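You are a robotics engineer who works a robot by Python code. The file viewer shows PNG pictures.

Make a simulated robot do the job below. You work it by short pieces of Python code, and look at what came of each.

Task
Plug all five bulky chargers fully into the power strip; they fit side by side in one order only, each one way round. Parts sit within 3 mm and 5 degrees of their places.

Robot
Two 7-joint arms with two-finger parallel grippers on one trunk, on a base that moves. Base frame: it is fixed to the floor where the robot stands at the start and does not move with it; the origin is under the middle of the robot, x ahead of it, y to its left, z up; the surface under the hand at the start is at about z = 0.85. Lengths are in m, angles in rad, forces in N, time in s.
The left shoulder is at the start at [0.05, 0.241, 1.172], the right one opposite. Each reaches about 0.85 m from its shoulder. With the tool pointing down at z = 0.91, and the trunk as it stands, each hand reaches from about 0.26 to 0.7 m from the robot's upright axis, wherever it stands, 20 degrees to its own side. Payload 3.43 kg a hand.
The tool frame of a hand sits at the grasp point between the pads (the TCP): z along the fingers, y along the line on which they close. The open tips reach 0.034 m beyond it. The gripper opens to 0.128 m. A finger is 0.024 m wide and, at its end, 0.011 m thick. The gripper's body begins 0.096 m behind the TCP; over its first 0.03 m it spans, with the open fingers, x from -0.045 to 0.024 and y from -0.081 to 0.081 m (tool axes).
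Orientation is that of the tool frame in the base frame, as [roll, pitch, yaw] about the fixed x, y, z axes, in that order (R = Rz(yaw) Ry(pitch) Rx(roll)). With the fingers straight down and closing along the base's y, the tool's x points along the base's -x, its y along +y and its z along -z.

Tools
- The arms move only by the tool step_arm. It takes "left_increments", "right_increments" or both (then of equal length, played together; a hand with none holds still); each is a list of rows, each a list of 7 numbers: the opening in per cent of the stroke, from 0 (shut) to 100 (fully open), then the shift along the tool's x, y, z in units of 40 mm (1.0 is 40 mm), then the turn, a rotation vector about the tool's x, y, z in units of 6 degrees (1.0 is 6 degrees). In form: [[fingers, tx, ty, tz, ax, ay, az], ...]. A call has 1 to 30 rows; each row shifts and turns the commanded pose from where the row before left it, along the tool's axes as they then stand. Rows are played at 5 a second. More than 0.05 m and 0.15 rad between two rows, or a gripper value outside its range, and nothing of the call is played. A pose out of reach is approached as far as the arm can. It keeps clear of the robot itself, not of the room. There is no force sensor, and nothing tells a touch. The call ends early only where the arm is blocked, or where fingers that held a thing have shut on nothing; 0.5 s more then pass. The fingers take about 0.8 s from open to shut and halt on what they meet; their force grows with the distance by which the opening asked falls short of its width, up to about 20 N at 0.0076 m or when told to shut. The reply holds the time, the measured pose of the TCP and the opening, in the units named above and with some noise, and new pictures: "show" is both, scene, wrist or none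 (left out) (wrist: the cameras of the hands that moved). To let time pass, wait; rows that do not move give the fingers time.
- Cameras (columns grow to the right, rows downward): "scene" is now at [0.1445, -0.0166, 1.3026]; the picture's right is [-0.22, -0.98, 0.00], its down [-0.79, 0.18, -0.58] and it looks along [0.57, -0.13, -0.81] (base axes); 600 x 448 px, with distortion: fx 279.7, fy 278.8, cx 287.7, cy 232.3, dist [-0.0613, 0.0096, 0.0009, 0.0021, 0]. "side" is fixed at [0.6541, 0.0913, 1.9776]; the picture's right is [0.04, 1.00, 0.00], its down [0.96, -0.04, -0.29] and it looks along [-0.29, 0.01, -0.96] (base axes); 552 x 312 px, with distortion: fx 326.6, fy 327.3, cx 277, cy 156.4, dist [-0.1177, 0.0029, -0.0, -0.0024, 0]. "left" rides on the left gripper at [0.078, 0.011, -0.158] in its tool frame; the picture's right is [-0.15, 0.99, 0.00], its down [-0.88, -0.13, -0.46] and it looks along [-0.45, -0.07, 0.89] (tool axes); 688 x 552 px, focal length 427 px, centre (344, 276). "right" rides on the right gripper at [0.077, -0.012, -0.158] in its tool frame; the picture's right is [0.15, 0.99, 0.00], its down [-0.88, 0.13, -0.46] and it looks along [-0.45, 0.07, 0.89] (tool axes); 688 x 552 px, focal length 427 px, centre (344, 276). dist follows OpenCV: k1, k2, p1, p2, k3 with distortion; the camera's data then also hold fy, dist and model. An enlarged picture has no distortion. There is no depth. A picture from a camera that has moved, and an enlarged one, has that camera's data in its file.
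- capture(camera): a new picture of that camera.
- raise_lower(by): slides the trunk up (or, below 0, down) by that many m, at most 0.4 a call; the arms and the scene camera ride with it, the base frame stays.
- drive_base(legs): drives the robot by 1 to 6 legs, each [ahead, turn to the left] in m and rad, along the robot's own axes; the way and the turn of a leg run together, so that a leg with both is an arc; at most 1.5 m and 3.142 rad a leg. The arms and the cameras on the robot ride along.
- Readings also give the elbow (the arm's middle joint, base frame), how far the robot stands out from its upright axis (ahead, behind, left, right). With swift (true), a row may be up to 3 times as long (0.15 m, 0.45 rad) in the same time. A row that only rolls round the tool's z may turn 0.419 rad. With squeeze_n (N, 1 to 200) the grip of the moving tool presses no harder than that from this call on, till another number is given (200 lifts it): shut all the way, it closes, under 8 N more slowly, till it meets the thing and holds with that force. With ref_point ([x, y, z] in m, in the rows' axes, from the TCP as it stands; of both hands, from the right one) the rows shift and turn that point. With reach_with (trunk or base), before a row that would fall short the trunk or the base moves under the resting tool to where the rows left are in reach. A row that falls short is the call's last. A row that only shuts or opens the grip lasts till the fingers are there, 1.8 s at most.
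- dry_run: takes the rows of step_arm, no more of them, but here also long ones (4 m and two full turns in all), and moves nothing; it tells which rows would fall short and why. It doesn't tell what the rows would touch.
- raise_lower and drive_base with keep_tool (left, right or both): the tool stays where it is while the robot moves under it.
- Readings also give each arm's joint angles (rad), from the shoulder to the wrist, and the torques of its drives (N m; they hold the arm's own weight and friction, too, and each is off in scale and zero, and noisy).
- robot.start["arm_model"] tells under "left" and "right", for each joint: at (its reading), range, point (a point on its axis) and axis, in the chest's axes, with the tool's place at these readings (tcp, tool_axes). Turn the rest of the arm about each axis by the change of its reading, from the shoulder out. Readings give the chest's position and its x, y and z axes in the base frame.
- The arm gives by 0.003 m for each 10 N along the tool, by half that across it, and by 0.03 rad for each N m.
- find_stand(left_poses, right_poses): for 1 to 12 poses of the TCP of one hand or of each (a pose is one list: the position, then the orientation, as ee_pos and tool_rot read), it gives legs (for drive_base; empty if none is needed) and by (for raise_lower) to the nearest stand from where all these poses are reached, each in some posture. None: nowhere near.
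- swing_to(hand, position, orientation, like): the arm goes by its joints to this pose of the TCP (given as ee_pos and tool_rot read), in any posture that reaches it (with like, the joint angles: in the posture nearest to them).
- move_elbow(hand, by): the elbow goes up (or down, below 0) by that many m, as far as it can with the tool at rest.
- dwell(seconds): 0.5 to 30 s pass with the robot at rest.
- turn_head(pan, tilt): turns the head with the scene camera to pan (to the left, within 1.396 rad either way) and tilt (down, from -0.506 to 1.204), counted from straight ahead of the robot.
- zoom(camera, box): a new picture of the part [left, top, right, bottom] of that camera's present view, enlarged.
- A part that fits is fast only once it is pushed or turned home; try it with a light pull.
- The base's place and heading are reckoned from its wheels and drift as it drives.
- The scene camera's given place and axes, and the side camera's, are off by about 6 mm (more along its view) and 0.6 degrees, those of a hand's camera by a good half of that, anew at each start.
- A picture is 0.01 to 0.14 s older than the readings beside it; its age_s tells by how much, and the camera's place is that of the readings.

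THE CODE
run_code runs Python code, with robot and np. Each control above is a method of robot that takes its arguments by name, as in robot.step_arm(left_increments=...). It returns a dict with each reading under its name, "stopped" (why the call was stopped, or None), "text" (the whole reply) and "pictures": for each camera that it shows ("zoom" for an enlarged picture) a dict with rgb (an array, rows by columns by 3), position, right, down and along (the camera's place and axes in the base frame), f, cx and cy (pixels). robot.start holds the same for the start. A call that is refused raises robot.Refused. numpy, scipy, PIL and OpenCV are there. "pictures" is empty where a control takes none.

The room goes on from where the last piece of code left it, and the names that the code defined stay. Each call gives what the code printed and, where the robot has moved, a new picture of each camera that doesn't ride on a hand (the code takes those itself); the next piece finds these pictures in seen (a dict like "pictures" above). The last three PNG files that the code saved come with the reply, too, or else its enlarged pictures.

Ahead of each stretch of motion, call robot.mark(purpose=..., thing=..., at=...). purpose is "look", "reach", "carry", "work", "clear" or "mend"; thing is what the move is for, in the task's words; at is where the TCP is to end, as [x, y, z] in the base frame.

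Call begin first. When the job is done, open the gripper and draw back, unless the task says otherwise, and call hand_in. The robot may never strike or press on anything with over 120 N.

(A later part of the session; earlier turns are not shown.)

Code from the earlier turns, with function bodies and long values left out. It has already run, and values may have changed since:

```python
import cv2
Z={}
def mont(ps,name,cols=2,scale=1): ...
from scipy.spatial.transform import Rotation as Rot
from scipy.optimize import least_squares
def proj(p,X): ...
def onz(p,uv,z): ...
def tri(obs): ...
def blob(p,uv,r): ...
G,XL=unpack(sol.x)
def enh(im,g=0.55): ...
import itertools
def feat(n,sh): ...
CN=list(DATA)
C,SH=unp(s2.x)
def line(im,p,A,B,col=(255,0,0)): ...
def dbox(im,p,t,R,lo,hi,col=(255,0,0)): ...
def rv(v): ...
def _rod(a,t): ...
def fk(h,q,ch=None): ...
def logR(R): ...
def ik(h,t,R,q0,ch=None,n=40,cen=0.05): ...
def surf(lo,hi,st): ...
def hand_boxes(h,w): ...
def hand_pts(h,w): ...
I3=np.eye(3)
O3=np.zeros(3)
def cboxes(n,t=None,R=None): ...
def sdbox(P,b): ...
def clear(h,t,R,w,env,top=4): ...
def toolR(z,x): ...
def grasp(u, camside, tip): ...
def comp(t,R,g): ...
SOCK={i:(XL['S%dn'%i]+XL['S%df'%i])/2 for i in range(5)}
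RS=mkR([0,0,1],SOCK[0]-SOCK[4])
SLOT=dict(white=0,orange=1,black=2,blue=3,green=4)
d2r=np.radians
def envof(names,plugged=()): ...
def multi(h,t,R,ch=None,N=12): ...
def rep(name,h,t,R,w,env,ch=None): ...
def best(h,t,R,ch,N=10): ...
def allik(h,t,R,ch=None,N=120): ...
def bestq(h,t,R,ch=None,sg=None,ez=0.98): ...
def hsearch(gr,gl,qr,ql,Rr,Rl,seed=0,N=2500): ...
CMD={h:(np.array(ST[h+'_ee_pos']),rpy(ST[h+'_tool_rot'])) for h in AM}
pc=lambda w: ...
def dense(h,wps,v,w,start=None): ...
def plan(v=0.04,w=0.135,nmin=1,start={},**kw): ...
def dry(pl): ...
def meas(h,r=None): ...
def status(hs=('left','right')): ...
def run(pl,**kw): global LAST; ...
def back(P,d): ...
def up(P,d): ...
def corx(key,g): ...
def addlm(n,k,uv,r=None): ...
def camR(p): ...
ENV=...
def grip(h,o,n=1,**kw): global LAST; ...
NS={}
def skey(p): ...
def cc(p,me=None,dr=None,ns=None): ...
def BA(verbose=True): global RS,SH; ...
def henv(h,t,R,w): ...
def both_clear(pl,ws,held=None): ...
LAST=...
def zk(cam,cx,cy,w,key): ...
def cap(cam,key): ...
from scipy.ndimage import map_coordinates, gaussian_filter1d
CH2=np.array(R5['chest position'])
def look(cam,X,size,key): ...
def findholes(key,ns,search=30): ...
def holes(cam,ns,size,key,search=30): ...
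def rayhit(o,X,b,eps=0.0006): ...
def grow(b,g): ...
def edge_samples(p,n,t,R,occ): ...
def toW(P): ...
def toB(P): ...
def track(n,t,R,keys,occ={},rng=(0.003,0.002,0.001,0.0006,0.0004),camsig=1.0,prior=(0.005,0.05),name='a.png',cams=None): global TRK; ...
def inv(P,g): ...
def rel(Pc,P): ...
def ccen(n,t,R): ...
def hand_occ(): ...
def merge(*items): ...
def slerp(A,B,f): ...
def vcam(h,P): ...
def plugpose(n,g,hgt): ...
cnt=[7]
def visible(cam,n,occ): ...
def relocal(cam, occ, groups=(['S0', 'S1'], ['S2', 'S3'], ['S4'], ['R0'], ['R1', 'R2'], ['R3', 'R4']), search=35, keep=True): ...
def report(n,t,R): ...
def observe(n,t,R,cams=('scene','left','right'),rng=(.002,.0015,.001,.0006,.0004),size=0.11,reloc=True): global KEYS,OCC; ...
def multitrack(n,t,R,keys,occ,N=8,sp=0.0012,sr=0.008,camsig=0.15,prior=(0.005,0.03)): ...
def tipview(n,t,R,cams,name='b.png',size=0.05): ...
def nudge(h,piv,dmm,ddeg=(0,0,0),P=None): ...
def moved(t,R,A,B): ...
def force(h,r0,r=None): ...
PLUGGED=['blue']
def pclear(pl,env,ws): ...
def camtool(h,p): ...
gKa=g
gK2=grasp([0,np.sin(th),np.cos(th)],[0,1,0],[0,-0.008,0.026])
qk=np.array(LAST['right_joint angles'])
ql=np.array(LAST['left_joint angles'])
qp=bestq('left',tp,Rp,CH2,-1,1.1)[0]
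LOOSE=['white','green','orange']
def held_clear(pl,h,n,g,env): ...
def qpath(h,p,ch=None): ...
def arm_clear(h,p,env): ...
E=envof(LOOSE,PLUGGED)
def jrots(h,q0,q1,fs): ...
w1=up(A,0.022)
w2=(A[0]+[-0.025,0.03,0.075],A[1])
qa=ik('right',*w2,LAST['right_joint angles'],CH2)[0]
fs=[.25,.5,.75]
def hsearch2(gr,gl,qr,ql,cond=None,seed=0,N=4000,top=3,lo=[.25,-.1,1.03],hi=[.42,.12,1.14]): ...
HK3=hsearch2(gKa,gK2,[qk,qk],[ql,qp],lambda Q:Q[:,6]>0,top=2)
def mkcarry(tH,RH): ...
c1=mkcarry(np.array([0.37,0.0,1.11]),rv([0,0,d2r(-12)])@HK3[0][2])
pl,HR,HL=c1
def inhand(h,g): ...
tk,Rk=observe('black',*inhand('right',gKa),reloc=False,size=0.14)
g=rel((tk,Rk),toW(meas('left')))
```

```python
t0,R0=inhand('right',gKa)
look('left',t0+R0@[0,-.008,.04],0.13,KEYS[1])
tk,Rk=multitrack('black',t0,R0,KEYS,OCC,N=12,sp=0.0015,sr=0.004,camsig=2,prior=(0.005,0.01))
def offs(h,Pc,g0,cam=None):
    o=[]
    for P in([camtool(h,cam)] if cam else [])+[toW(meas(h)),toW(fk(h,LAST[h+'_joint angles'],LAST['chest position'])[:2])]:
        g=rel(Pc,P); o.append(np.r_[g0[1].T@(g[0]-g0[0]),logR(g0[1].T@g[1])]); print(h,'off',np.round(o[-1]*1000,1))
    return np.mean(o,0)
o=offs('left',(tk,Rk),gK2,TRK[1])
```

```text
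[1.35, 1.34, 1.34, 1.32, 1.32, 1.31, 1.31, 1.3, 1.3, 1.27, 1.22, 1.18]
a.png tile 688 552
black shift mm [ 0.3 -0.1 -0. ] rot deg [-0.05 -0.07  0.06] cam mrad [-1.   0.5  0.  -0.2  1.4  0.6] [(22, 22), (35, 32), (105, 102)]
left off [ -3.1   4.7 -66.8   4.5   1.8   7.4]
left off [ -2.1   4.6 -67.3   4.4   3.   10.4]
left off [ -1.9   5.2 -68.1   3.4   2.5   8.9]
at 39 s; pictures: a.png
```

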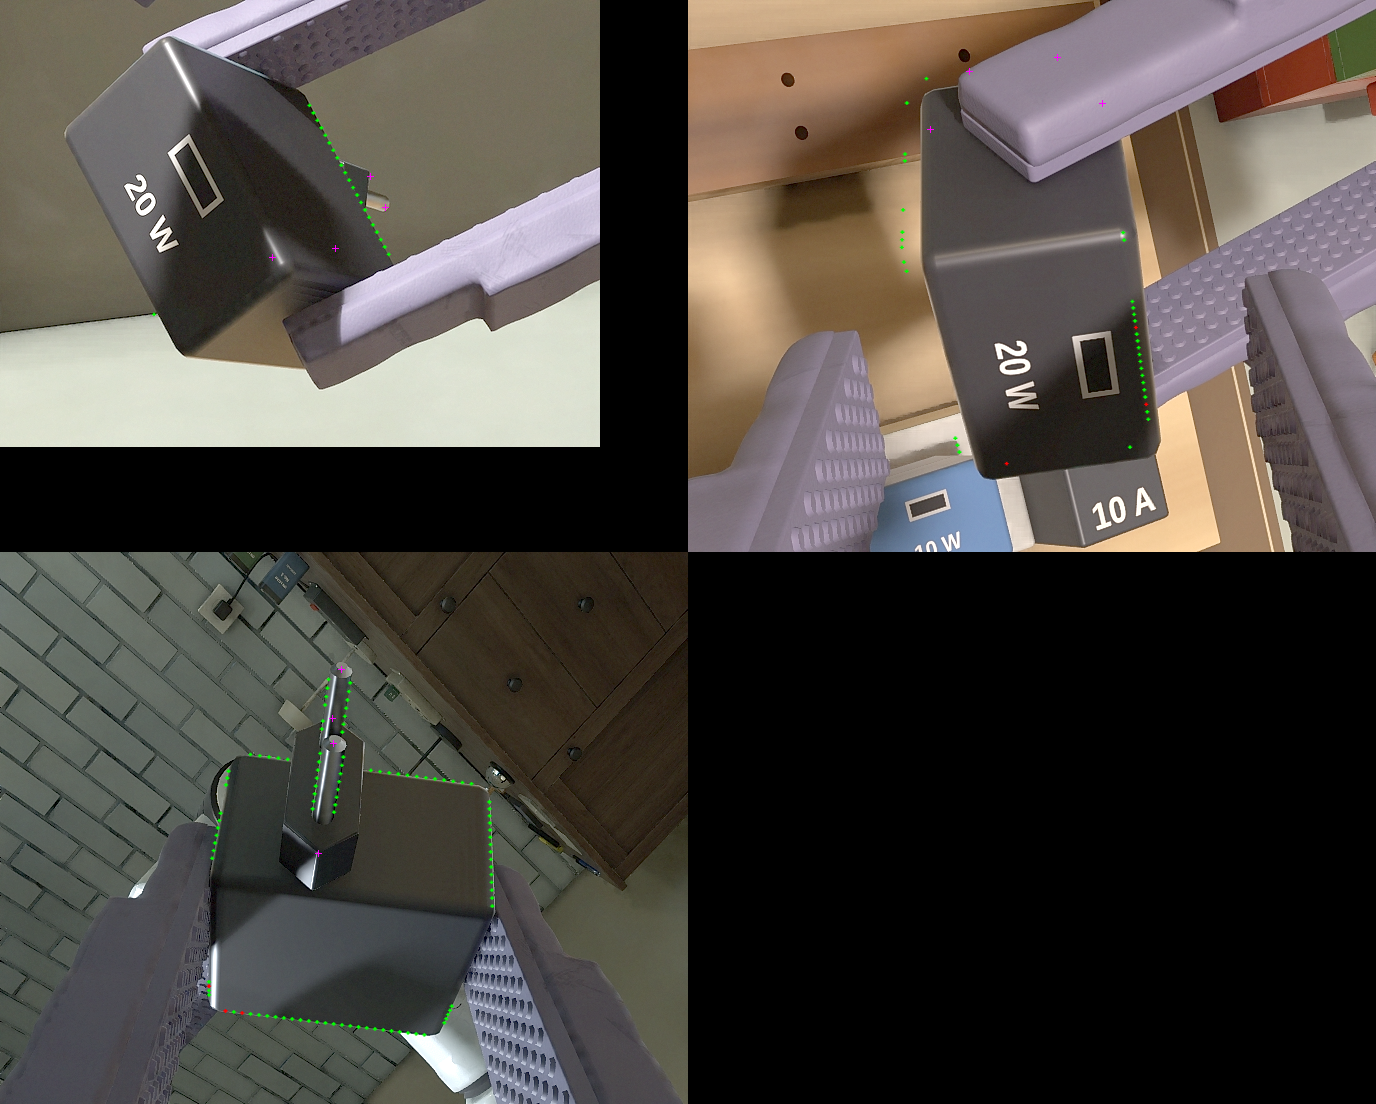

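```python
def coarse(p,n,t,R,occ,rg):
    S=edge_samples(p,n,t,R,occ)
    if len(S)<8: return np.zeros(2)
    W=S[:,:3]@R.T+t; uv=proj(p,W); tg=proj(p,W+1e-4*S[:,3:6]@R.T)-uv; tg/=np.linalg.norm(tg,axis=1)[:,None]; nr=np.c_[-tg[:,1],tg[:,0]]
    im=np.sqrt(cv2.GaussianBlur(p['rgb'].astype(np.float32),(0,0),1.5)+4); gy,gx=np.gradient(im,axis=(0,1))
    k=int(rg*p['f']/np.linalg.norm(t-p['position'])); sh=np.array(list(itertools.product(range(-k,k+1),repeat=2)))
    Q=np.round(uv[None]+sh[:,None]-0.5).astype(int); X=np.clip(Q[...,0],0,im.shape[1]-1); Y=np.clip(Q[...,1],0,im.shape[0]-1)
    def mag(v):
        d=gx[Y,X]*v[None,:,0,None]+gy[Y,X]*v[None,:,1,None]; dm=d.mean(-1,keepdims=True); return np.sqrt(dm[...,0]**2+6*((d-dm)**2).mean(-1))
    g=np.clip(mag(nr)-mag(tg),0,0.3).mean(1)*np.exp(-0.15*(sh**2).sum(1)/k**2)
    return sh[g.argmax()]/p['f']
def track(n,t,R,keys,occ={},rng=(0.001,0.0007,0.0005,0.0004),camsig=1.0,prior=(0.005,0.02),name='a.png',x0=None,quiet=False):
    t0,R0=t.copy(),R.copy(); P0=[cc(k) for k in keys]; nk=len(keys); x=np.zeros(6+2*nk) if x0 is None else x0.copy(); cen=R0@[0,-.008,.025]
    IM=[np.sqrt(cv2.GaussianBlur(p['rgb'],(0,0),0.7).astype(float)+4) for p in P0]
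    def state(x):
        Q=rv(x[3:6]); return t0+x[:3]+cen-Q@cen,Q@R0,[dict(p,cx=p['cx']+x[6+2*i]*p['f'],cy=p['cy']+x[7+2*i]*p['f']) for i,p in enumerate(P0)]
    for rg in rng:
        t,R,PP=state(x); M=[]
        for p,im in zip(PP,IM):
            S=edge_samples(p,n,t,R,occ)
            if len(S)==0: M.append(None); continue
            W=S[:,:3]@R.T+t; uv=proj(p,W); tg=proj(p,W+1e-4*S[:,3:6]@R.T)-uv; tg/=np.linalg.norm(tg,axis=1)[:,None]; nr=np.c_[-tg[:,1],tg[:,0]]
            sc=p['f']/np.linalg.norm(t-p['position']); k=max(rg*sc,2.0); ss=np.arange(-k-2,k+2.01,0.25); pr=0
            for a in(-3,-1.5,0,1.5,3):
                Q=uv[:,None]+nr[:,None]*ss[None,:,None]+tg[:,None]*a-0.5
                pr=pr+np.stack([map_coordinates(im[...,ch],[Q[...,1],Q[...,0]],order=1,mode='nearest') for ch in range(3)],-1)/5
            d=gaussian_filter1d(pr,2,axis=1,order=1)*4; dm=d.mean(-1,keepdims=True); g=np.sqrt(dm[...,0]**2+6*((d-dm)**2).mean(-1))
            pk=np.zeros_like(g,bool); pk[:,1:-1]=(g[:,1:-1]>=g[:,2:])&(g[:,1:-1]>=g[:,:-2])
            sco=pk*np.minimum(g,0.6)**0.7*np.exp(-0.5*(ss/k)**2)*(np.abs(ss)<=k); i=sco.argmax(1); gi=g[np.arange(len(i)),i]; ok=(gi>0.09)&(sco.max(1)>0)
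            M.append((S[ok,:3],(uv+nr*ss[i][:,None])[ok],nr[ok],max(1.0,k/4),np.minimum(gi[ok]/0.3,1)))
        def rs(x):
            t,R,PP=state(x); r=[]
            for p,m in zip(PP,M):
                if m is None: continue
                e=((proj(p,m[0]@R.T+t)-m[1])*m[2]).sum(1)/m[3]; r.append(0.5*m[4]*np.sign(e)*np.sqrt(np.log1p(e**2)))
            return np.concatenate(r+[x[:3]/prior[0],x[3:6]/prior[1],x[6:]/(0.002*np.repeat(np.broadcast_to(camsig,nk),2))])
        x=least_squares(rs,x,x_scale=1e-3,max_nfev=15).x
    t,R,PP=state(x); ims=[]; info=[]; score=-2*(rs(x)[-len(x):]**2).sum()
    for p,m in zip(PP,M):
        if name: im=enh(p['rgb'],0.6).copy()
        if m is not None:
            e=((proj(p,m[0]@R.T+t)-m[1])*m[2]).sum(1); info.append((len(e),int((np.abs(e)<1.5).sum()))); score+=(m[4]*np.exp(-e**2/3)).sum()
            if name:
                for q,ee in zip(proj(p,m[0]@R.T+t)-0.5,e): cv2.circle(im,(int(q[0]*16),int(q[1]*16)),20,(0,255,0) if abs(ee)<1.5 else (255,0,0),-1,cv2.LINE_AA,4)
        if name:
            for f in('tip+','tip-','nv+','nv-'):
                q=proj(p,R@feat(f,SH)+t)[0]; cv2.drawMarker(im,(int(q[0]),int(q[1])),(255,0,255),cv2.MARKER_CROSS,7)
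            ims.append(im)
    if name: mont(ims,name)
    if not quiet: print(n,'shift mm',np.round(R0.T@(t-t0)*1000,1),'rot deg',np.round(np.degrees(logR(R0.T@R)),2),'cam mrad',np.round(x[6:]*1000,1),info)
    global TRK,TX; TRK=PP; TX=(score,x)
    return t,R
def multitrack(n,t,R,keys,occ,N=6,rg=0.005,camsig=0.15,prior=(0.005,0.015)):
    P0=[cc(k) for k in keys]; sh=np.concatenate([coarse(p,n,t,R,occ,rg) for p in P0]); c=t+R@[0,0,.02]
    dt=least_squares(lambda d:np.r_[(np.concatenate([(proj(p,c+d)-proj(p,c))[0]/p['f'] for p in P0])-sh)/0.001,d/0.005],np.zeros(3),loss='cauchy',x_scale=1e-3).x
    rest=sh-np.concatenate([(proj(p,c+dt)-proj(p,c))[0]/p['f'] for p in P0]); rng=np.random.default_rng(1); out=[]
    for i in range(N):
        x0=np.r_[dt+rng.normal(0,0.0005,3)*(i>1),rng.normal(0,0.007,3)*(i>1),rest*(i%2==0)]
        track(n,t,R,keys,occ,camsig=camsig,prior=prior,name=None,x0=x0,quiet=True); out.append(TX)
    out.sort(key=lambda o:-o[0]); print([round(o[0]) for o in out])
    return track(n,t,R,keys,occ,rng=(.0005,.0004),camsig=camsig,prior=prior,x0=out[0][1])
def observe(n,t,R,cams=('scene','left','right'),size=0.11,reloc=True,rg=0.005,zc_=None):
    cnt[0]+=1; occ=hand_occ(); occ.update({k:v for k,v in envof([m for m in LOOSE if m!=n],[m for m in PLUGGED if m!=n]).items() if k not in('table','board','rail','strip')})
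    o2=dict(occ); o2.update(cboxes(n,t,R)); keys=[]; sig=[]
    for cam in cams:
        if reloc: relocal(cam,o2)
        k='%s%d_%s'%(cam[:2],cnt[0],n); look(cam,t+R@[0,-0.005,zc_ or (0.016 if reloc else 0.025)],size*(1.6 if cam=='side' else 1),k); keys.append(k)
        sig.append(0.15 if reloc and skey(Z[k]) in NS else 2.5)
    occ['strip']=(O3,I3,[.24,-.1,.86],[.3,.16,SOCK[2][2]-0.0015])
    global OCC,KEYS; OCC=occ; KEYS=keys
    t,R=multitrack(n,t,R,keys,occ,rg=rg,camsig=np.array(sig))
    if reloc: report(n,t,R)
    return t,R
tk,Rk=multitrack('black',t0,R0,KEYS,OCC,camsig=2.5)
def offs(h,Pc,g0,p):
    # the hand's offset from the grasp g0 as its own camera sees the charger
    p0=[cc(k) for k in KEYS if Z[k]['cam']==h][0]; dep=(Pc[0]+Pc[1]@[0,0,.03]-p['position'])@p['along']
    t=Pc[0]+camR(p)@np.array([p['cx']-p0['cx'],p['cy']-p0['cy'],0])/p['f']*dep
    g=rel((t,Pc[1]),camtool(h,p)); o=np.r_[g0[1].T@(g[0]-g0[0]),logR(g0[1].T@g[1])]; print(h,'off',np.round(o*1000,1)); return o,g
o,g=offs('left',(tk,Rk),gK2,TRK[1])
```

```text
[196, 195, 174, 148, 125, 124]
a.png tile 688 552
black shift mm [-0.1 -0.2  1.3] rot deg [ 0.37  0.62 -0.19] cam mrad [-3.8 -5.3  9.2  2.8  0.2 -5.1] [(63, 56), (75, 71), (108, 104)]
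left off [ -0.2   0.9 -65.6  -6.   -6.    5.7]
at 39 s; pictures: a.png
```

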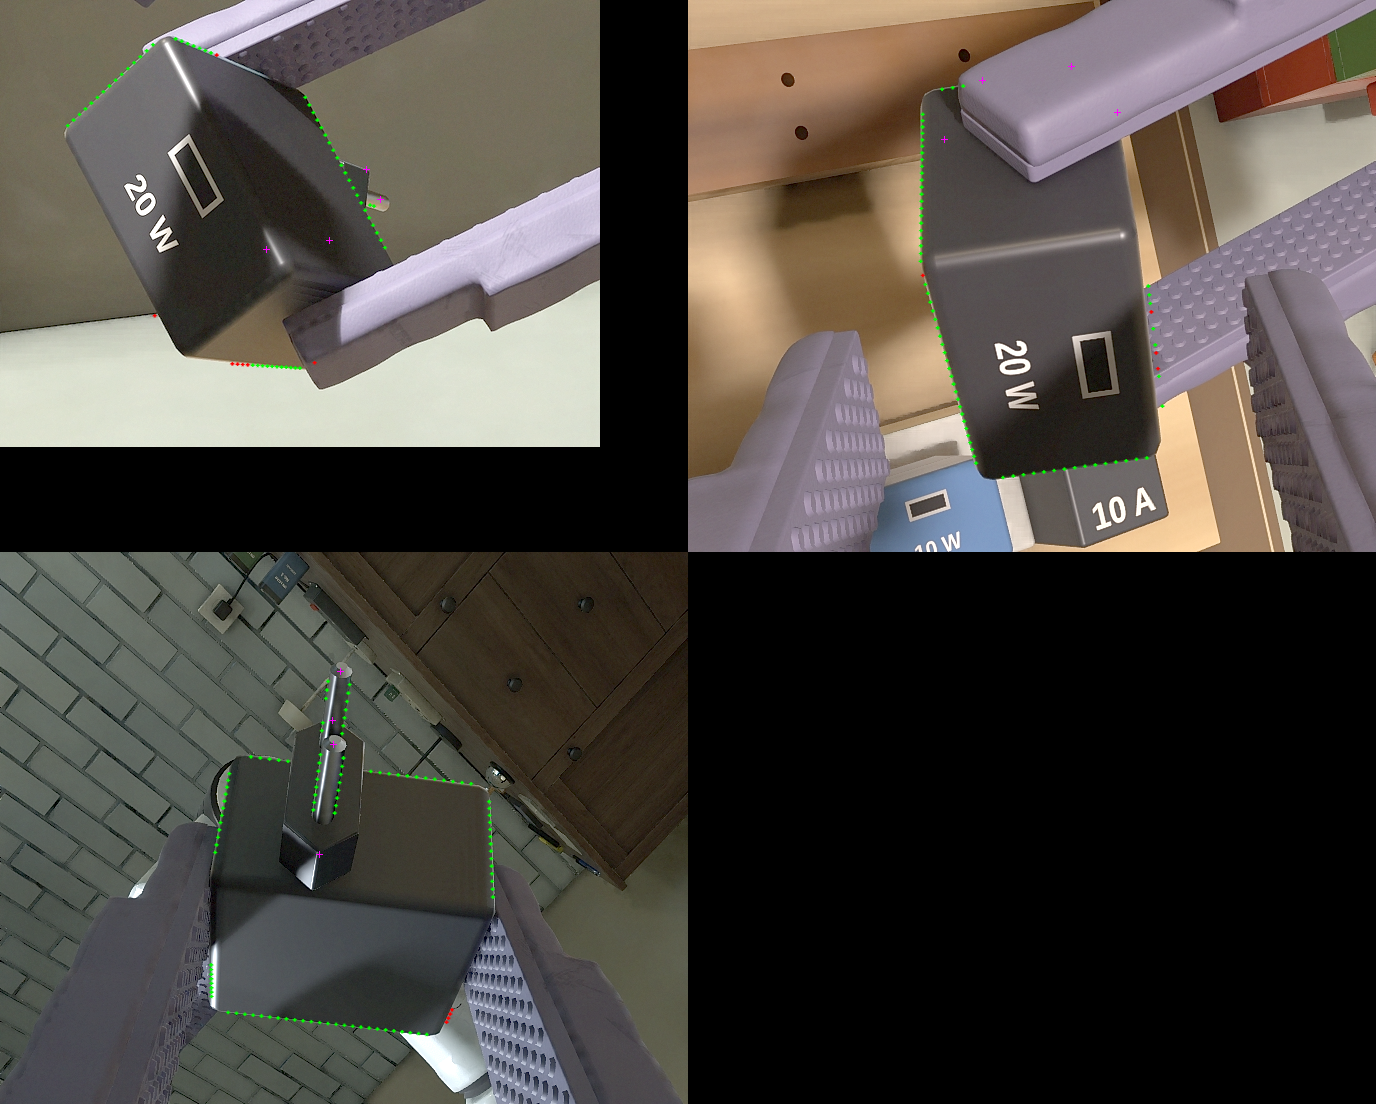

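```python
def rel_move(h,d,w=(0,0,0)): return CMD[h][0]+CMD[h][1]@np.array(d),CMD[h][1]@rv(w)
T=rel_move('left',[0.0005,-0.0012,0.0655])
robot.mark(purpose='reach',thing='black charger, from the right hand',at=[float(x) for x in T[0]])
r=run(plan(v=0.02,left=[T]))
a=look('left',tk+Rk@[0,-.008,.03],0.13,'_a')
if not r['stopped'] and np.linalg.norm(meas('left')[0]-T[0])<0.004:
    r=grip('left',0)
    if 0.033<r['left_gripper_width']<0.039:
        robot.mark(purpose='clear',thing='black charger (right hand lets go)',at=[float(x) for x in back(CMD['right'],0.06)[0]])
        r=grip('right',pc(0.074))
tk,Rk=observe('black',tk,Rk,reloc=False,size=0.13)
o,gK2a=offs('left',(tk,Rk),gK2,TRK[1])
```

```text
left [0.3351 0.0305 1.1472] err mm [-2.3 -0.1  1.6] mrad [ 4.7 -2.5 -3.8] w 0.056 
  q [1.407, 0.569, -0.829, 1.984, 1.499, -1.541, -1.796] tau [10.98, 0.72, 5.6, 0.11, -0.28, 0.79, -0.05] el [0.2048, 0.3964, 1.1393]
t 40.7 stopped None chest [-0.1128, -0.0002, 1.1731]
left [0.3357 0.0296 1.1465] err mm [-1.7 -1.   0.9] mrad [ 6.5 -1.3 -0.2] w 0.0357 
  q [1.407, 0.567, -0.831, 1.983, 1.499, -1.545, -1.794] tau [12.12, -0.77, 6.47, 0.21, 0.01, 1.71, 0.03] el [0.2048, 0.3964, 1.1393]
t 41.7 stopped None chest [-0.1129, -0.0001, 1.1731]
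right [ 0.3487 -0.0113  1.1303] err mm [ 0.3  0.3 -2.3] mrad [-1.9  1.3  2.6] w 0.074 
  q [1.457, 0.731, -1.386, 1.531, -0.382, 1.07, 1.211] tau [11.59, 0.57, 7.5, 0.68, 0.78, -0.26, 0.12] el [0.1794, -0.4333, 1.1469]
t 42.5 stopped None chest [-0.1129, -0.0002, 1.1731]
[164, 151, 127, 118, 95, 95]
a.png tile 688 552
black shift mm [2.6 1.2 0.2] rot deg [-0.36  0.19  0.21] cam mrad [ 2.6 -2.7 -1.2  6.9  2.4 -5.2] [(45, 44), (38, 37), (121, 115)]
left off [ -2.3  -0.6   1.8 -10.    0.6   7.3]
at 43 s; pictures: scene, side, a.png
```

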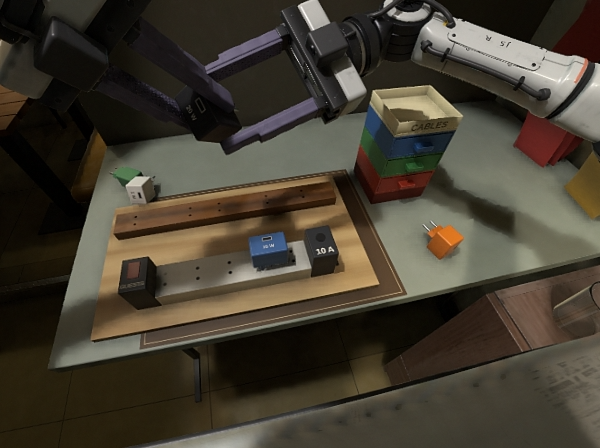

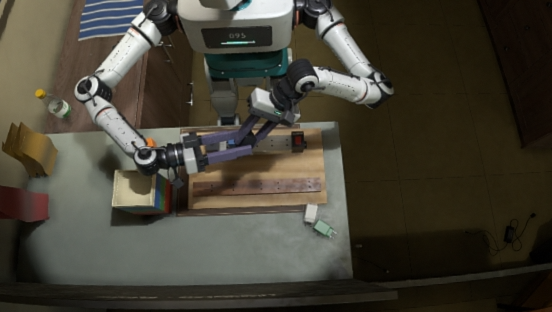

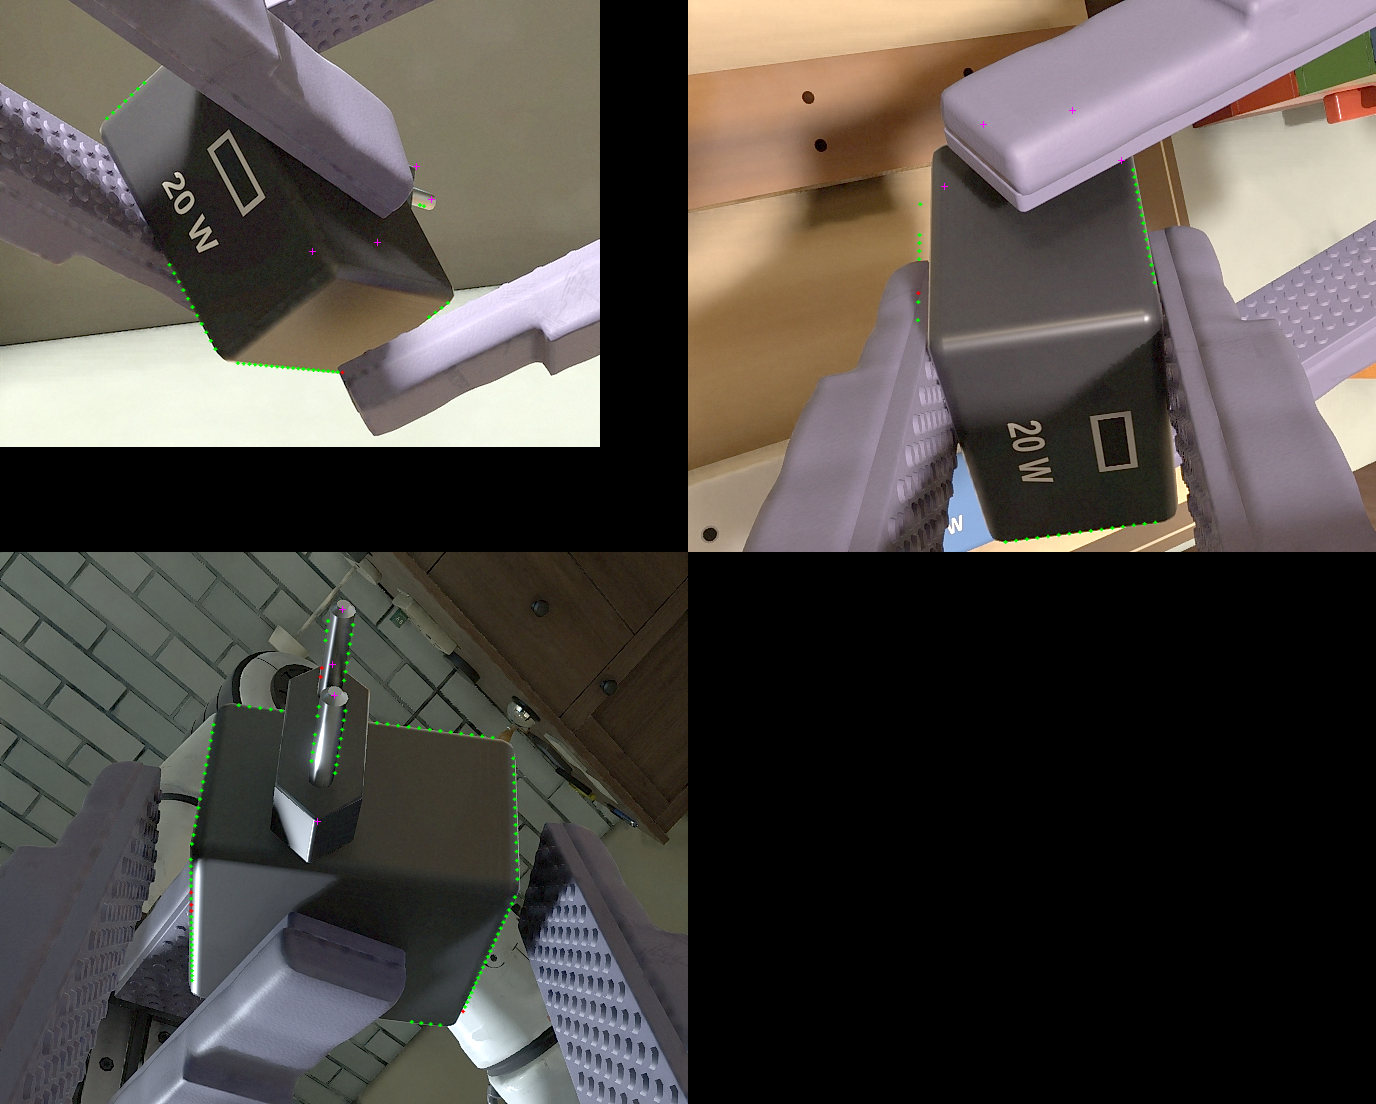

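```python
co=C['orange']; qr=np.array(LAST['right_joint angles'])
th=d2r(20); gO2=grasp([0,np.sin(th),np.cos(th)],[0,1,0],[0,-0.007,0.016])
qpo=bestq('left',*comp(SOCK[1],RS,gO2),CH2,-1,1.1)[0]; GO={}; HO={}
for s in(1,-1):
    g=grasp([0,1,0],[s,0,0],[0,0.0085,0.0117+co['h']/2]); GO[s]=g; P=comp(co['t'],co['R'],g); b=bestq('right',*P,CH2,1,1.12)
    print('side',s,P[0],b,np.linalg.norm(b[0]-qr),clear('right',*P,.052,envof(LOOSE)))
    HO[s]=hsearch2(g,gO2,[b[0]],[qp,qpo],top=2,N=3000)
```

```text
side 1 [ 0.2527 -0.3551  0.9251] (array([ 1.91,  1.36, -1.99,  2.12, -1.55,  1.46,  2.01]), 0.4, array([ 0.02, -0.54,  1.19])) 1.8620719642376875 [(1.5, 'tip-', 'orange_neck'), (6.5, 'tip-', 'orange_pins'), (7.8, 'tip+', 'orange'), (8.4, 'tip-', 'orange')]
6.71 [0.3696 0.0523 1.03  ] 
 [[-0.478   0.8226 -0.3079]
 [-0.7127 -0.1583  0.6834]
 [ 0.5134  0.5461  0.6619]]
    [ 1.95  0.16 -1.66  1.97 -2.07  1.44 -0.32] 0.54 [ 0.23 -0.27  1.28] [-0.7127 -0.1583  0.6834] [-0.478   0.8226 -0.3079]
    [ 1.82  0.5  -1.69  1.23  2.31 -1.51  1.19] 0.5 [0.21 0.37 1.24] [0.2387 0.459  0.8558] [-0.8453 -0.3355  0.4158]
6.5 [0.4033 0.0052 1.03  ] 
 [[-0.411   0.6846 -0.602 ]
 [-0.8208  0.0094  0.5712]
 [ 0.3967  0.7288  0.558 ]]
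    [ 2.    0.1  -1.82  1.98 -2.17  1.54 -0.44] 0.47 [ 0.22 -0.25  1.3 ] [-0.8208  0.0094  0.5712] [-0.411   0.6846 -0.602 ]
    [ 1.42  0.52 -1.12  1.32  1.95 -1.43  1.18] 0.58 [0.21 0.38 1.14] [0.0921 0.6881 0.7197] [-0.907  -0.2404  0.3459]
side -1 [ 0.2527 -0.3551  0.9251] (array([ 1.91,  1.36, -1.99,  2.12, -1.55,  1.46, -1.13]), 0.4, array([ 0.02, -0.54,  1.19])) 2.8825669116258172 [(1.5, 'tip+', 'orange_neck'), (6.5, 'tip+', 'orange_pins'), (7.8, 'tip-', 'orange'), (8.4, 'tip+', 'orange')]
5.44 [ 0.3264 -0.1     1.03  ] 
 [[-0.5502 -0.8016 -0.2338]
 [ 0.3311 -0.4665  0.8202]
 [-0.7666  0.3738  0.5221]]
    [ 1.92  0.69 -1.76  1.52 -0.71  1.5  -0.23] 0.51 [ 0.18 -0.42  1.25] [ 0.3311 -0.4665  0.8202] [0.5502 0.8016 0.2338]
    [ 1.94  0.09 -1.61  2.03  1.21 -1.46 -1.82] 0.48 [0.23 0.25 1.28] [-0.6071  0.1917  0.7711] [ 0.5733 -0.5662  0.5922]
5.42 [ 0.3514 -0.0908  1.0325] 
 [[-0.5316 -0.7909 -0.3031]
 [ 0.274  -0.4992  0.822 ]
 [-0.8015  0.3539  0.4821]]
    [ 1.91  0.67 -1.76  1.48 -0.73  1.45 -0.29] 0.56 [ 0.18 -0.42  1.25] [ 0.274  -0.4992  0.822 ] [0.5316 0.7909 0.3031]
    [ 1.92  0.1  -1.63  2.01  1.13 -1.49 -1.87] 0.5 [0.23 0.25 1.28] [-0.6594  0.1618  0.7342] [ 0.5316 -0.5902  0.6075]
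at 43 s; pictures: none, as the robot has not moved
```

```python
gO=GO[-1]; PO_=toB(comp(co['t'],co['R'],gO)); A=CMD['right']; B=CMD['left']
gK2m=(gK2[0]+gK2[1]@[-0.0015,0,0.001],gK2[1])
PP2=up(plugpose('black',gK2m,0.007),[0,0.005,0])
pll=plan(v=0.03,w=0.12,left=[up(B,0.035*A[1][:,2]),up(PP2,[0,0.008,0.04]),PP2])
r1=up(back(A,0.02),0.005); pre=back(PO_,0.04)
qa=ik('right',*r1,LAST['right_joint angles'],CH2,cen=0)[0]; qb=bestq('right',*pre,CH2,1,1.12)[0]
mids=[fk('right',qa+f*(qb-qa),CH2)[:2] for f in fs]; print([m[0] for m in mids])
mids=[(r1[0]+(pre[0]-r1[0])*np.array([f**.7,f**1.1,f**1.4]),m[1]) for f,m in zip(fs,mids)]
plr=plan(v=0.035,w=0.147,right=[r1]+mids+[pre],ro=pc(0.054))
pl=merge((plr,0),(pll,0))
for i,row in enumerate(pl['right']['rows']): row[0]=pc(0.074) if i<10 else pc(0.054)
E=envof(LOOSE,PLUGGED); pclear(pl,E,dict(left=.036,right=.074)); both_clear(pl,dict(left=.036,right=.074),('left','black',gK2m)); held_clear(pl,'left','black',gK2m,E); arm_clear('right',pl['right'],E); print(len(pl['right']['rows']),len(pll['left']['rows']))
if len(pl['right']['rows'])<=30: r=dry(pl)
```

```text
[array([ 0.3235, -0.0966,  1.0729]), array([ 0.302 , -0.1857,  1.0198]), array([ 0.2796, -0.2779,  0.9861])]
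right [(30.4, 'cam', 'box', 1), (33.9, 'tip-', 'orange', 22), (37.2, 'tip-', 'orange', 21), (41.6, 'cam', 'box', 0)]
left [(22.4, 'tip+', 'blue', 18), (22.4, 'tip+', 'blue', 19), (22.4, 'tip+', 'blue', 20), (22.4, 'tip+', 'blue', 21)]
hands [(8.3, 'tip+', 'black', 0), (20.1, 'tip+', 'r_tip-', 0), (38.6, 'tip-', 'black', 1), (38.8, 'tip+', 'r_tip-', 1)]
held [(5.4, 'strip', 18), (5.4, 'strip', 19), (5.4, 'strip', 20), (5.4, 'strip', 21), (5.4, 'strip', 22)]
right arm [(66.5, 'box', 0), (73.4, 'box', 1)] margin 0.34 err 0.0 end [ 1.59  1.37 -1.5   2.11 -1.52  1.65 -1.13] [ 0.02 -0.54  1.18]
23 19
23 rows: every row is in reach
at 43 s; pictures: scene, side
```

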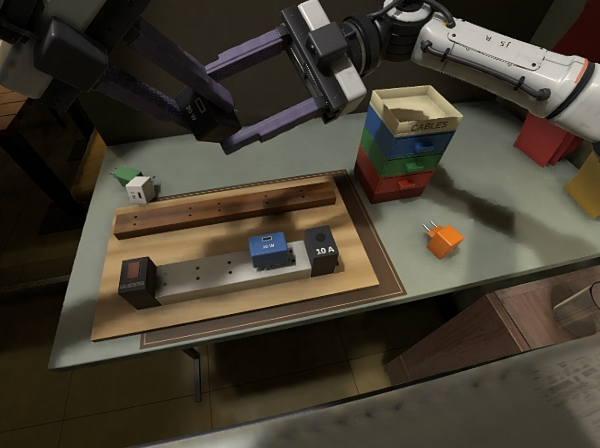

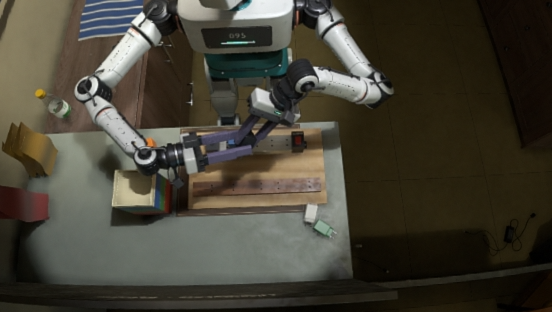

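```python
robot.mark(purpose='carry',thing='black charger',at=[float(x) for x in PP2[0]])
r=run(pl)
tk,Rk=observe('black',*inhand('left',gK2m),cams=('scene','left'),size=0.12); tipview('black',tk,Rk,['scene','left'])
mont([enh(cap('right','_b')['rgb'])],'c.png',cols=1)
```

```text
right [ 0.2492 -0.3571  0.9654] err mm [-2.8 -2.   0.3] mrad [ 0.2  1.2 -5.6] w 0.054 
  q [1.485, 1.382, -1.37, 2.119, -1.525, 1.679, -1.124] tau [6.49, 0.39, 6.95, -0.52, 0.01, 0.09, 0.18] el [0.0143, -0.541, 1.1676]
left [0.2689 0.043  0.9843] err mm [-0.1 -1.3  0.6] mrad [ 5.  -0.5 -2.3] w 0.0357 
  q [1.215, 0.581, -1.054, 2.051, 1.513, -1.609, -0.192] tau [11.72, -0.2, 6.19, 1.3, 0.03, 0.42, 0.02] el [0.1898, 0.3981, 1.0881]
t 47.6 stopped None chest [-0.1125, -0.0014, 1.1716]
Traceback (most recent call last):
  File "code46", line 67, in observe
    if reloc: relocal(cam,o2)
              ~~~~~~~^^^^^^^^
  File "code31", line 16, in relocal
    ob+=[(n,key,q) for n,q,e,s in findholes(key,ns,search) if s>0.08]
                                  ~~~~~~~~~^^^^^^^^^^^^^^^
  File "code26", line 17, in findholes
    d[np.hypot(xs-uv[0],ys-uv[1])>search]=-9; y,x=np.unravel_index(d.argmax(),d.shape); q=blob(p,(x,y),r*1.1)
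                                                                                          ~~~~^^^^^^^^^^^^^^^
  File "code4", line 6, in blob
    u0,v0=int(round(u)),int(round(v))
              ~~~~~^^^
ValueError: cannot convert float NaN to integer
at 48 s; pictures: scene, side, 377_zoom.png
```

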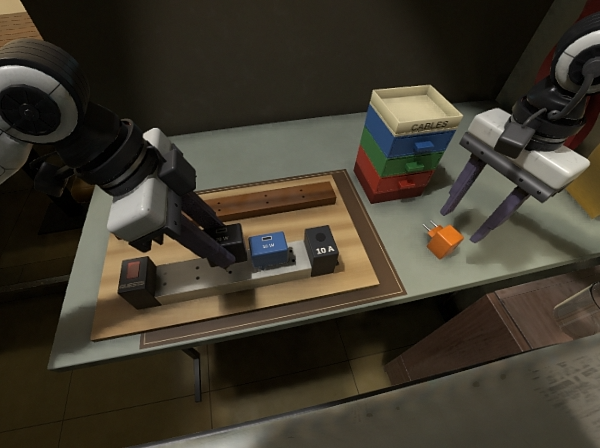

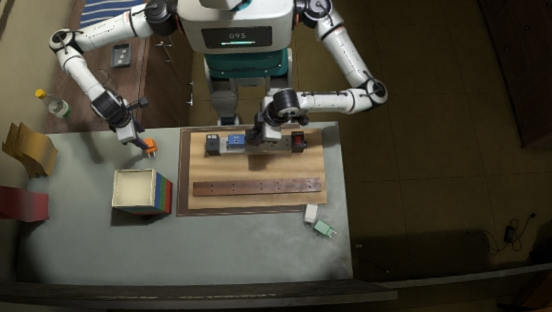

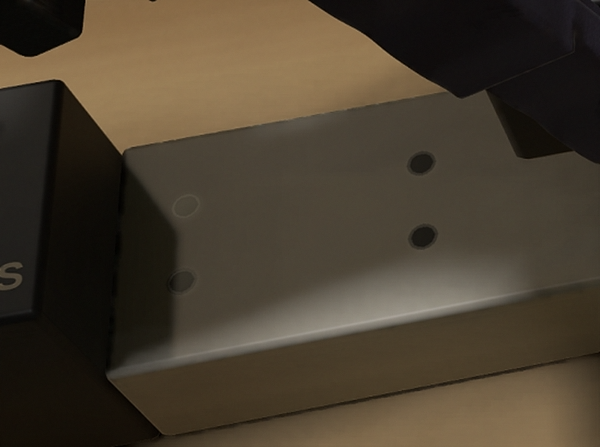

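```python
_blob=blob
def blob(p,uv,r):
    try: return _blob(p,uv,r)
    except ValueError: return np.array([np.nan,np.nan])
tk,Rk=observe('black',*inhand('left',gK2m),cams=('scene','left'),size=0.12); tipview('black',tk,Rk,['scene','left'])
mont([enh(cap('right','_b')['rgb'])],'c.png',cols=1)
```

```text
scene reloc [ 0.2 -0.1  0.1  0.1 -0.2  0. ] 8 of 8 ['S1n', 'S1f', 'S4n', 'R2f', 'R3n', 'R3f', 'R4n', 'R4f'] rms 0.11
left reloc [ 0.8 -1.5 -1.5 -1.4  0.5 -1. ] 8 of 8 ['S1n', 'S1f', 'R2n', 'R2f', 'R3n', 'R3f', 'R4n', 'R4f'] rms 0.14
[78, 78, 78, 77, 77, 76]
a.png tile 688 552
black shift mm [1.3 1.6 0.2] rot deg [-0.44  0.53  0.29] cam mrad [-0.  0.  0.  0.] [(40, 39), (49, 45)]
tips mm [-2.16  3.25  7.54] [-2.21  3.23  7.72] root [-2.04  3.26 26.8 ] tilt deg [-0.07  0.44  0.07]
b.png tile 688 552
c.png tile 688 552
at 48 s; pictures: a.png, b.png, c.png
```

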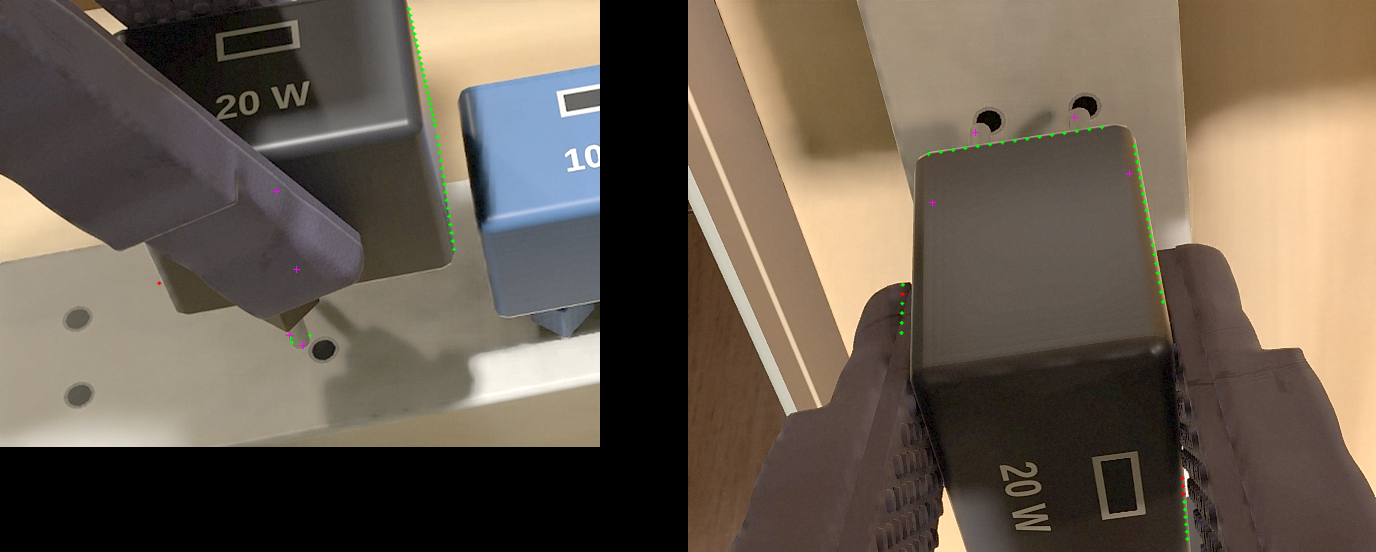

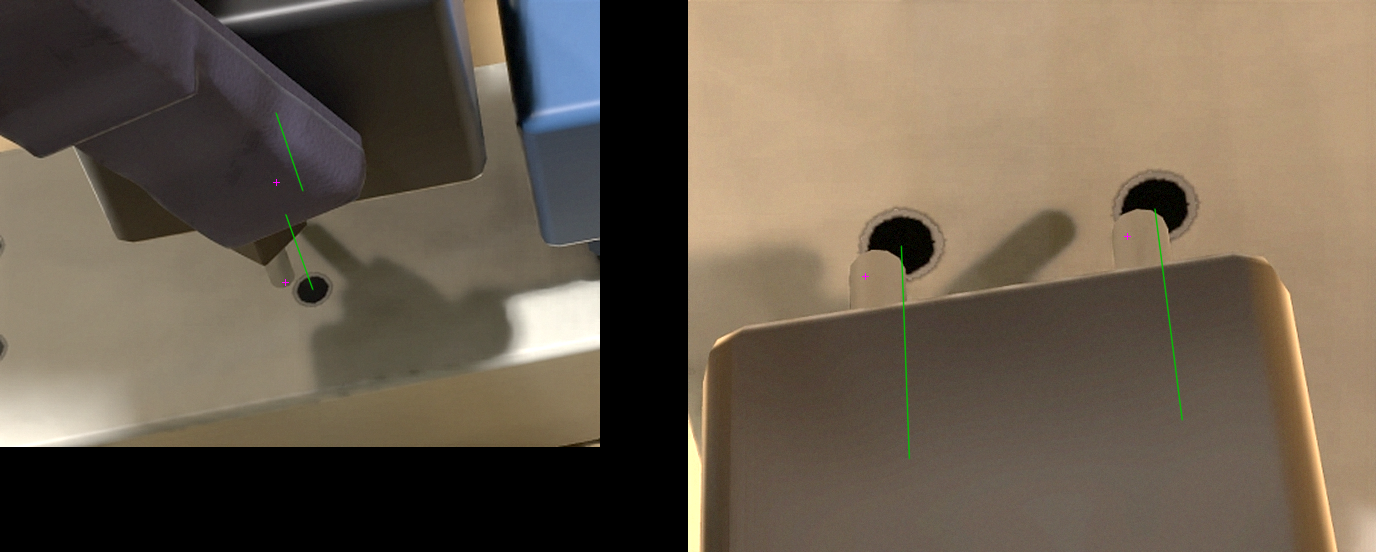

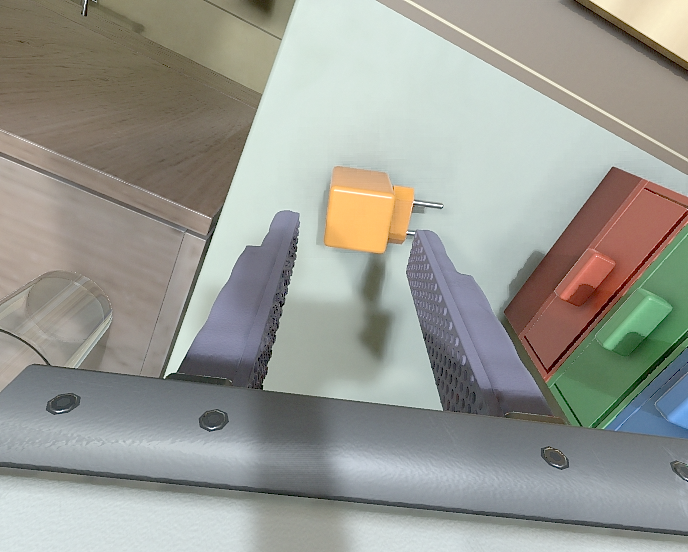

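```python
def tips(n,near,far=None):
    s=SLOT[n]; X,e=tri([(cc('%s%d_tip'%(c,cnt[0])),np.array(q)+0.5) for c,q in near.items()]); print('near',np.round((X-XL['S%dn'%s])*1000,2),e*1000)
    for c,q in (far or {}).items(): print('far',np.round((onz(cc('%s%d_tip'%(c,cnt[0])),np.array(q)+0.5,X[2])-XL['S%df'%s])*1000,2))
tips('black',dict(le=(189,265),sc=(284,282)),dict(le=(452,224)))
for n in CN: C[n]['d']=0.036
tk,Rk=multitrack('black',tk+[0.0008,0,-0.0005],Rk,KEYS,OCC,rg=0.001); report('black',tk,Rk)
```

```text
near [-1.43  3.47  6.8 ] [0.1615 0.1615]
far [-1.16  3.53  6.77]
[101, 101, 101, 101, 86, 68]
a.png tile 688 552
black shift mm [ 0.3 -0.1  0.3] rot deg [-0.08 -0.25  0.21] cam mrad [-0.1 -0.  -0.   0. ] [(50, 50), (59, 59)]
tips mm [-0.97  3.14  7.43] [-1.02  3.04  7.52] root [-0.93  3.14 26.65] tilt deg [-0.15  0.18  0.28]
at 48 s; pictures: a.png
```

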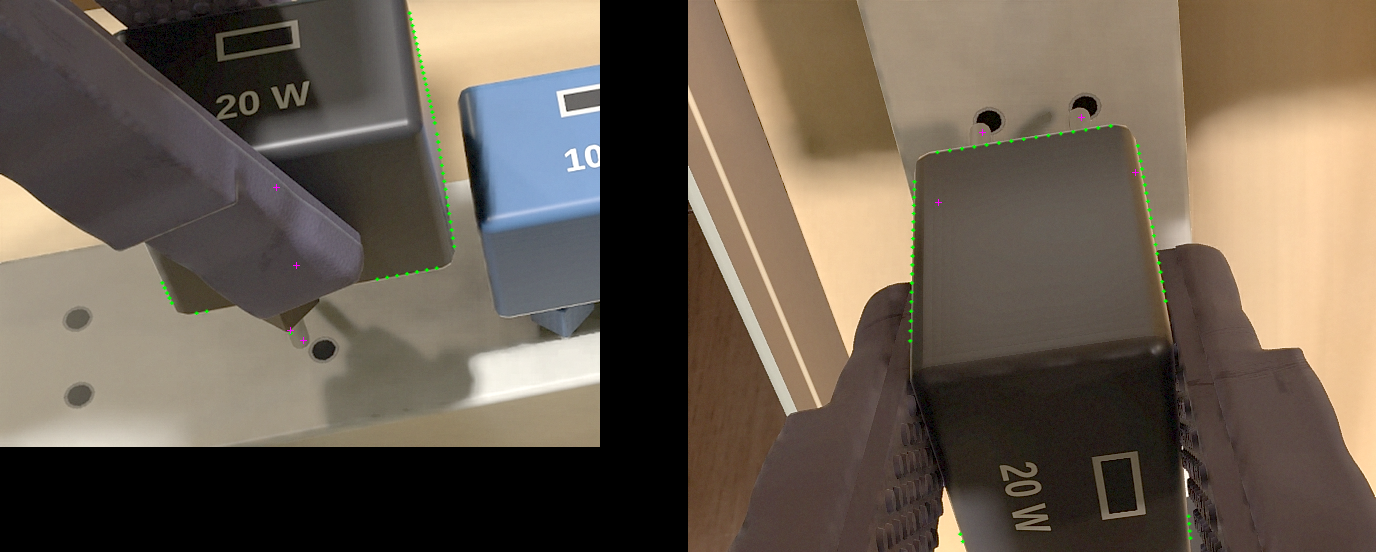

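```python
A=CMD['left']; T=nudge('left',tk+Rk@[0,0,-.019],[1.2,-3.35,-5.6],[0.05,-0.1,-0.2])
r=run(plan(left=[T],nmin=2))
tk,Rk=observe('black',*moved(tk,Rk,A,T),cams=('scene','left'),size=0.12,rg=0.002); tipview('black',tk,Rk,['scene','left'])
```

```text
left [0.269  0.0402 0.979 ] err mm [-1.  -0.6  0.9] mrad [4.1 1.2 1.2] w 0.0357 
  q [1.206, 0.572, -1.065, 2.044, 1.499, -1.6, -0.194] tau [11.13, 0.27, 6.17, 1.45, 0.03, 0.49, -0.03] el [0.1928, 0.3933, 1.0876]
t 48.4 stopped None chest [-0.1124, -0.0014, 1.1716]
scene reloc [ 0.1 -0.1 -0.1 -0.2 -0.1  0.2] 8 of 9 ['S1n', 'S1f', 'S4n', 'R2f', 'R3n', 'R3f', 'R4n', 'R4f'] rms 0.07
left reloc [ 0.5 -0.6 -0.9 -1.7 -0.4 -1. ] 8 of 8 ['S1n', 'S1f', 'R2n', 'R2f', 'R3n', 'R3f', 'R4n', 'R4f'] rms 0.12
[87, 86, 86, 74, 73, 43]
a.png tile 688 552
black shift mm [-0.  -0.   0.3] rot deg [-0.24  0.13  0.35] cam mrad [-0.1  0.   0.   0. ] [(37, 36), (57, 57)]
tips mm [ 0.14 -0.3   2.17] [ 0.1  -0.44  2.27] root [ 0.19 -0.26 21.4 ] tilt deg [-0.35  0.21  0.43]
b.png tile 688 552
at 48 s; pictures: scene, side, a.png, b.png
```

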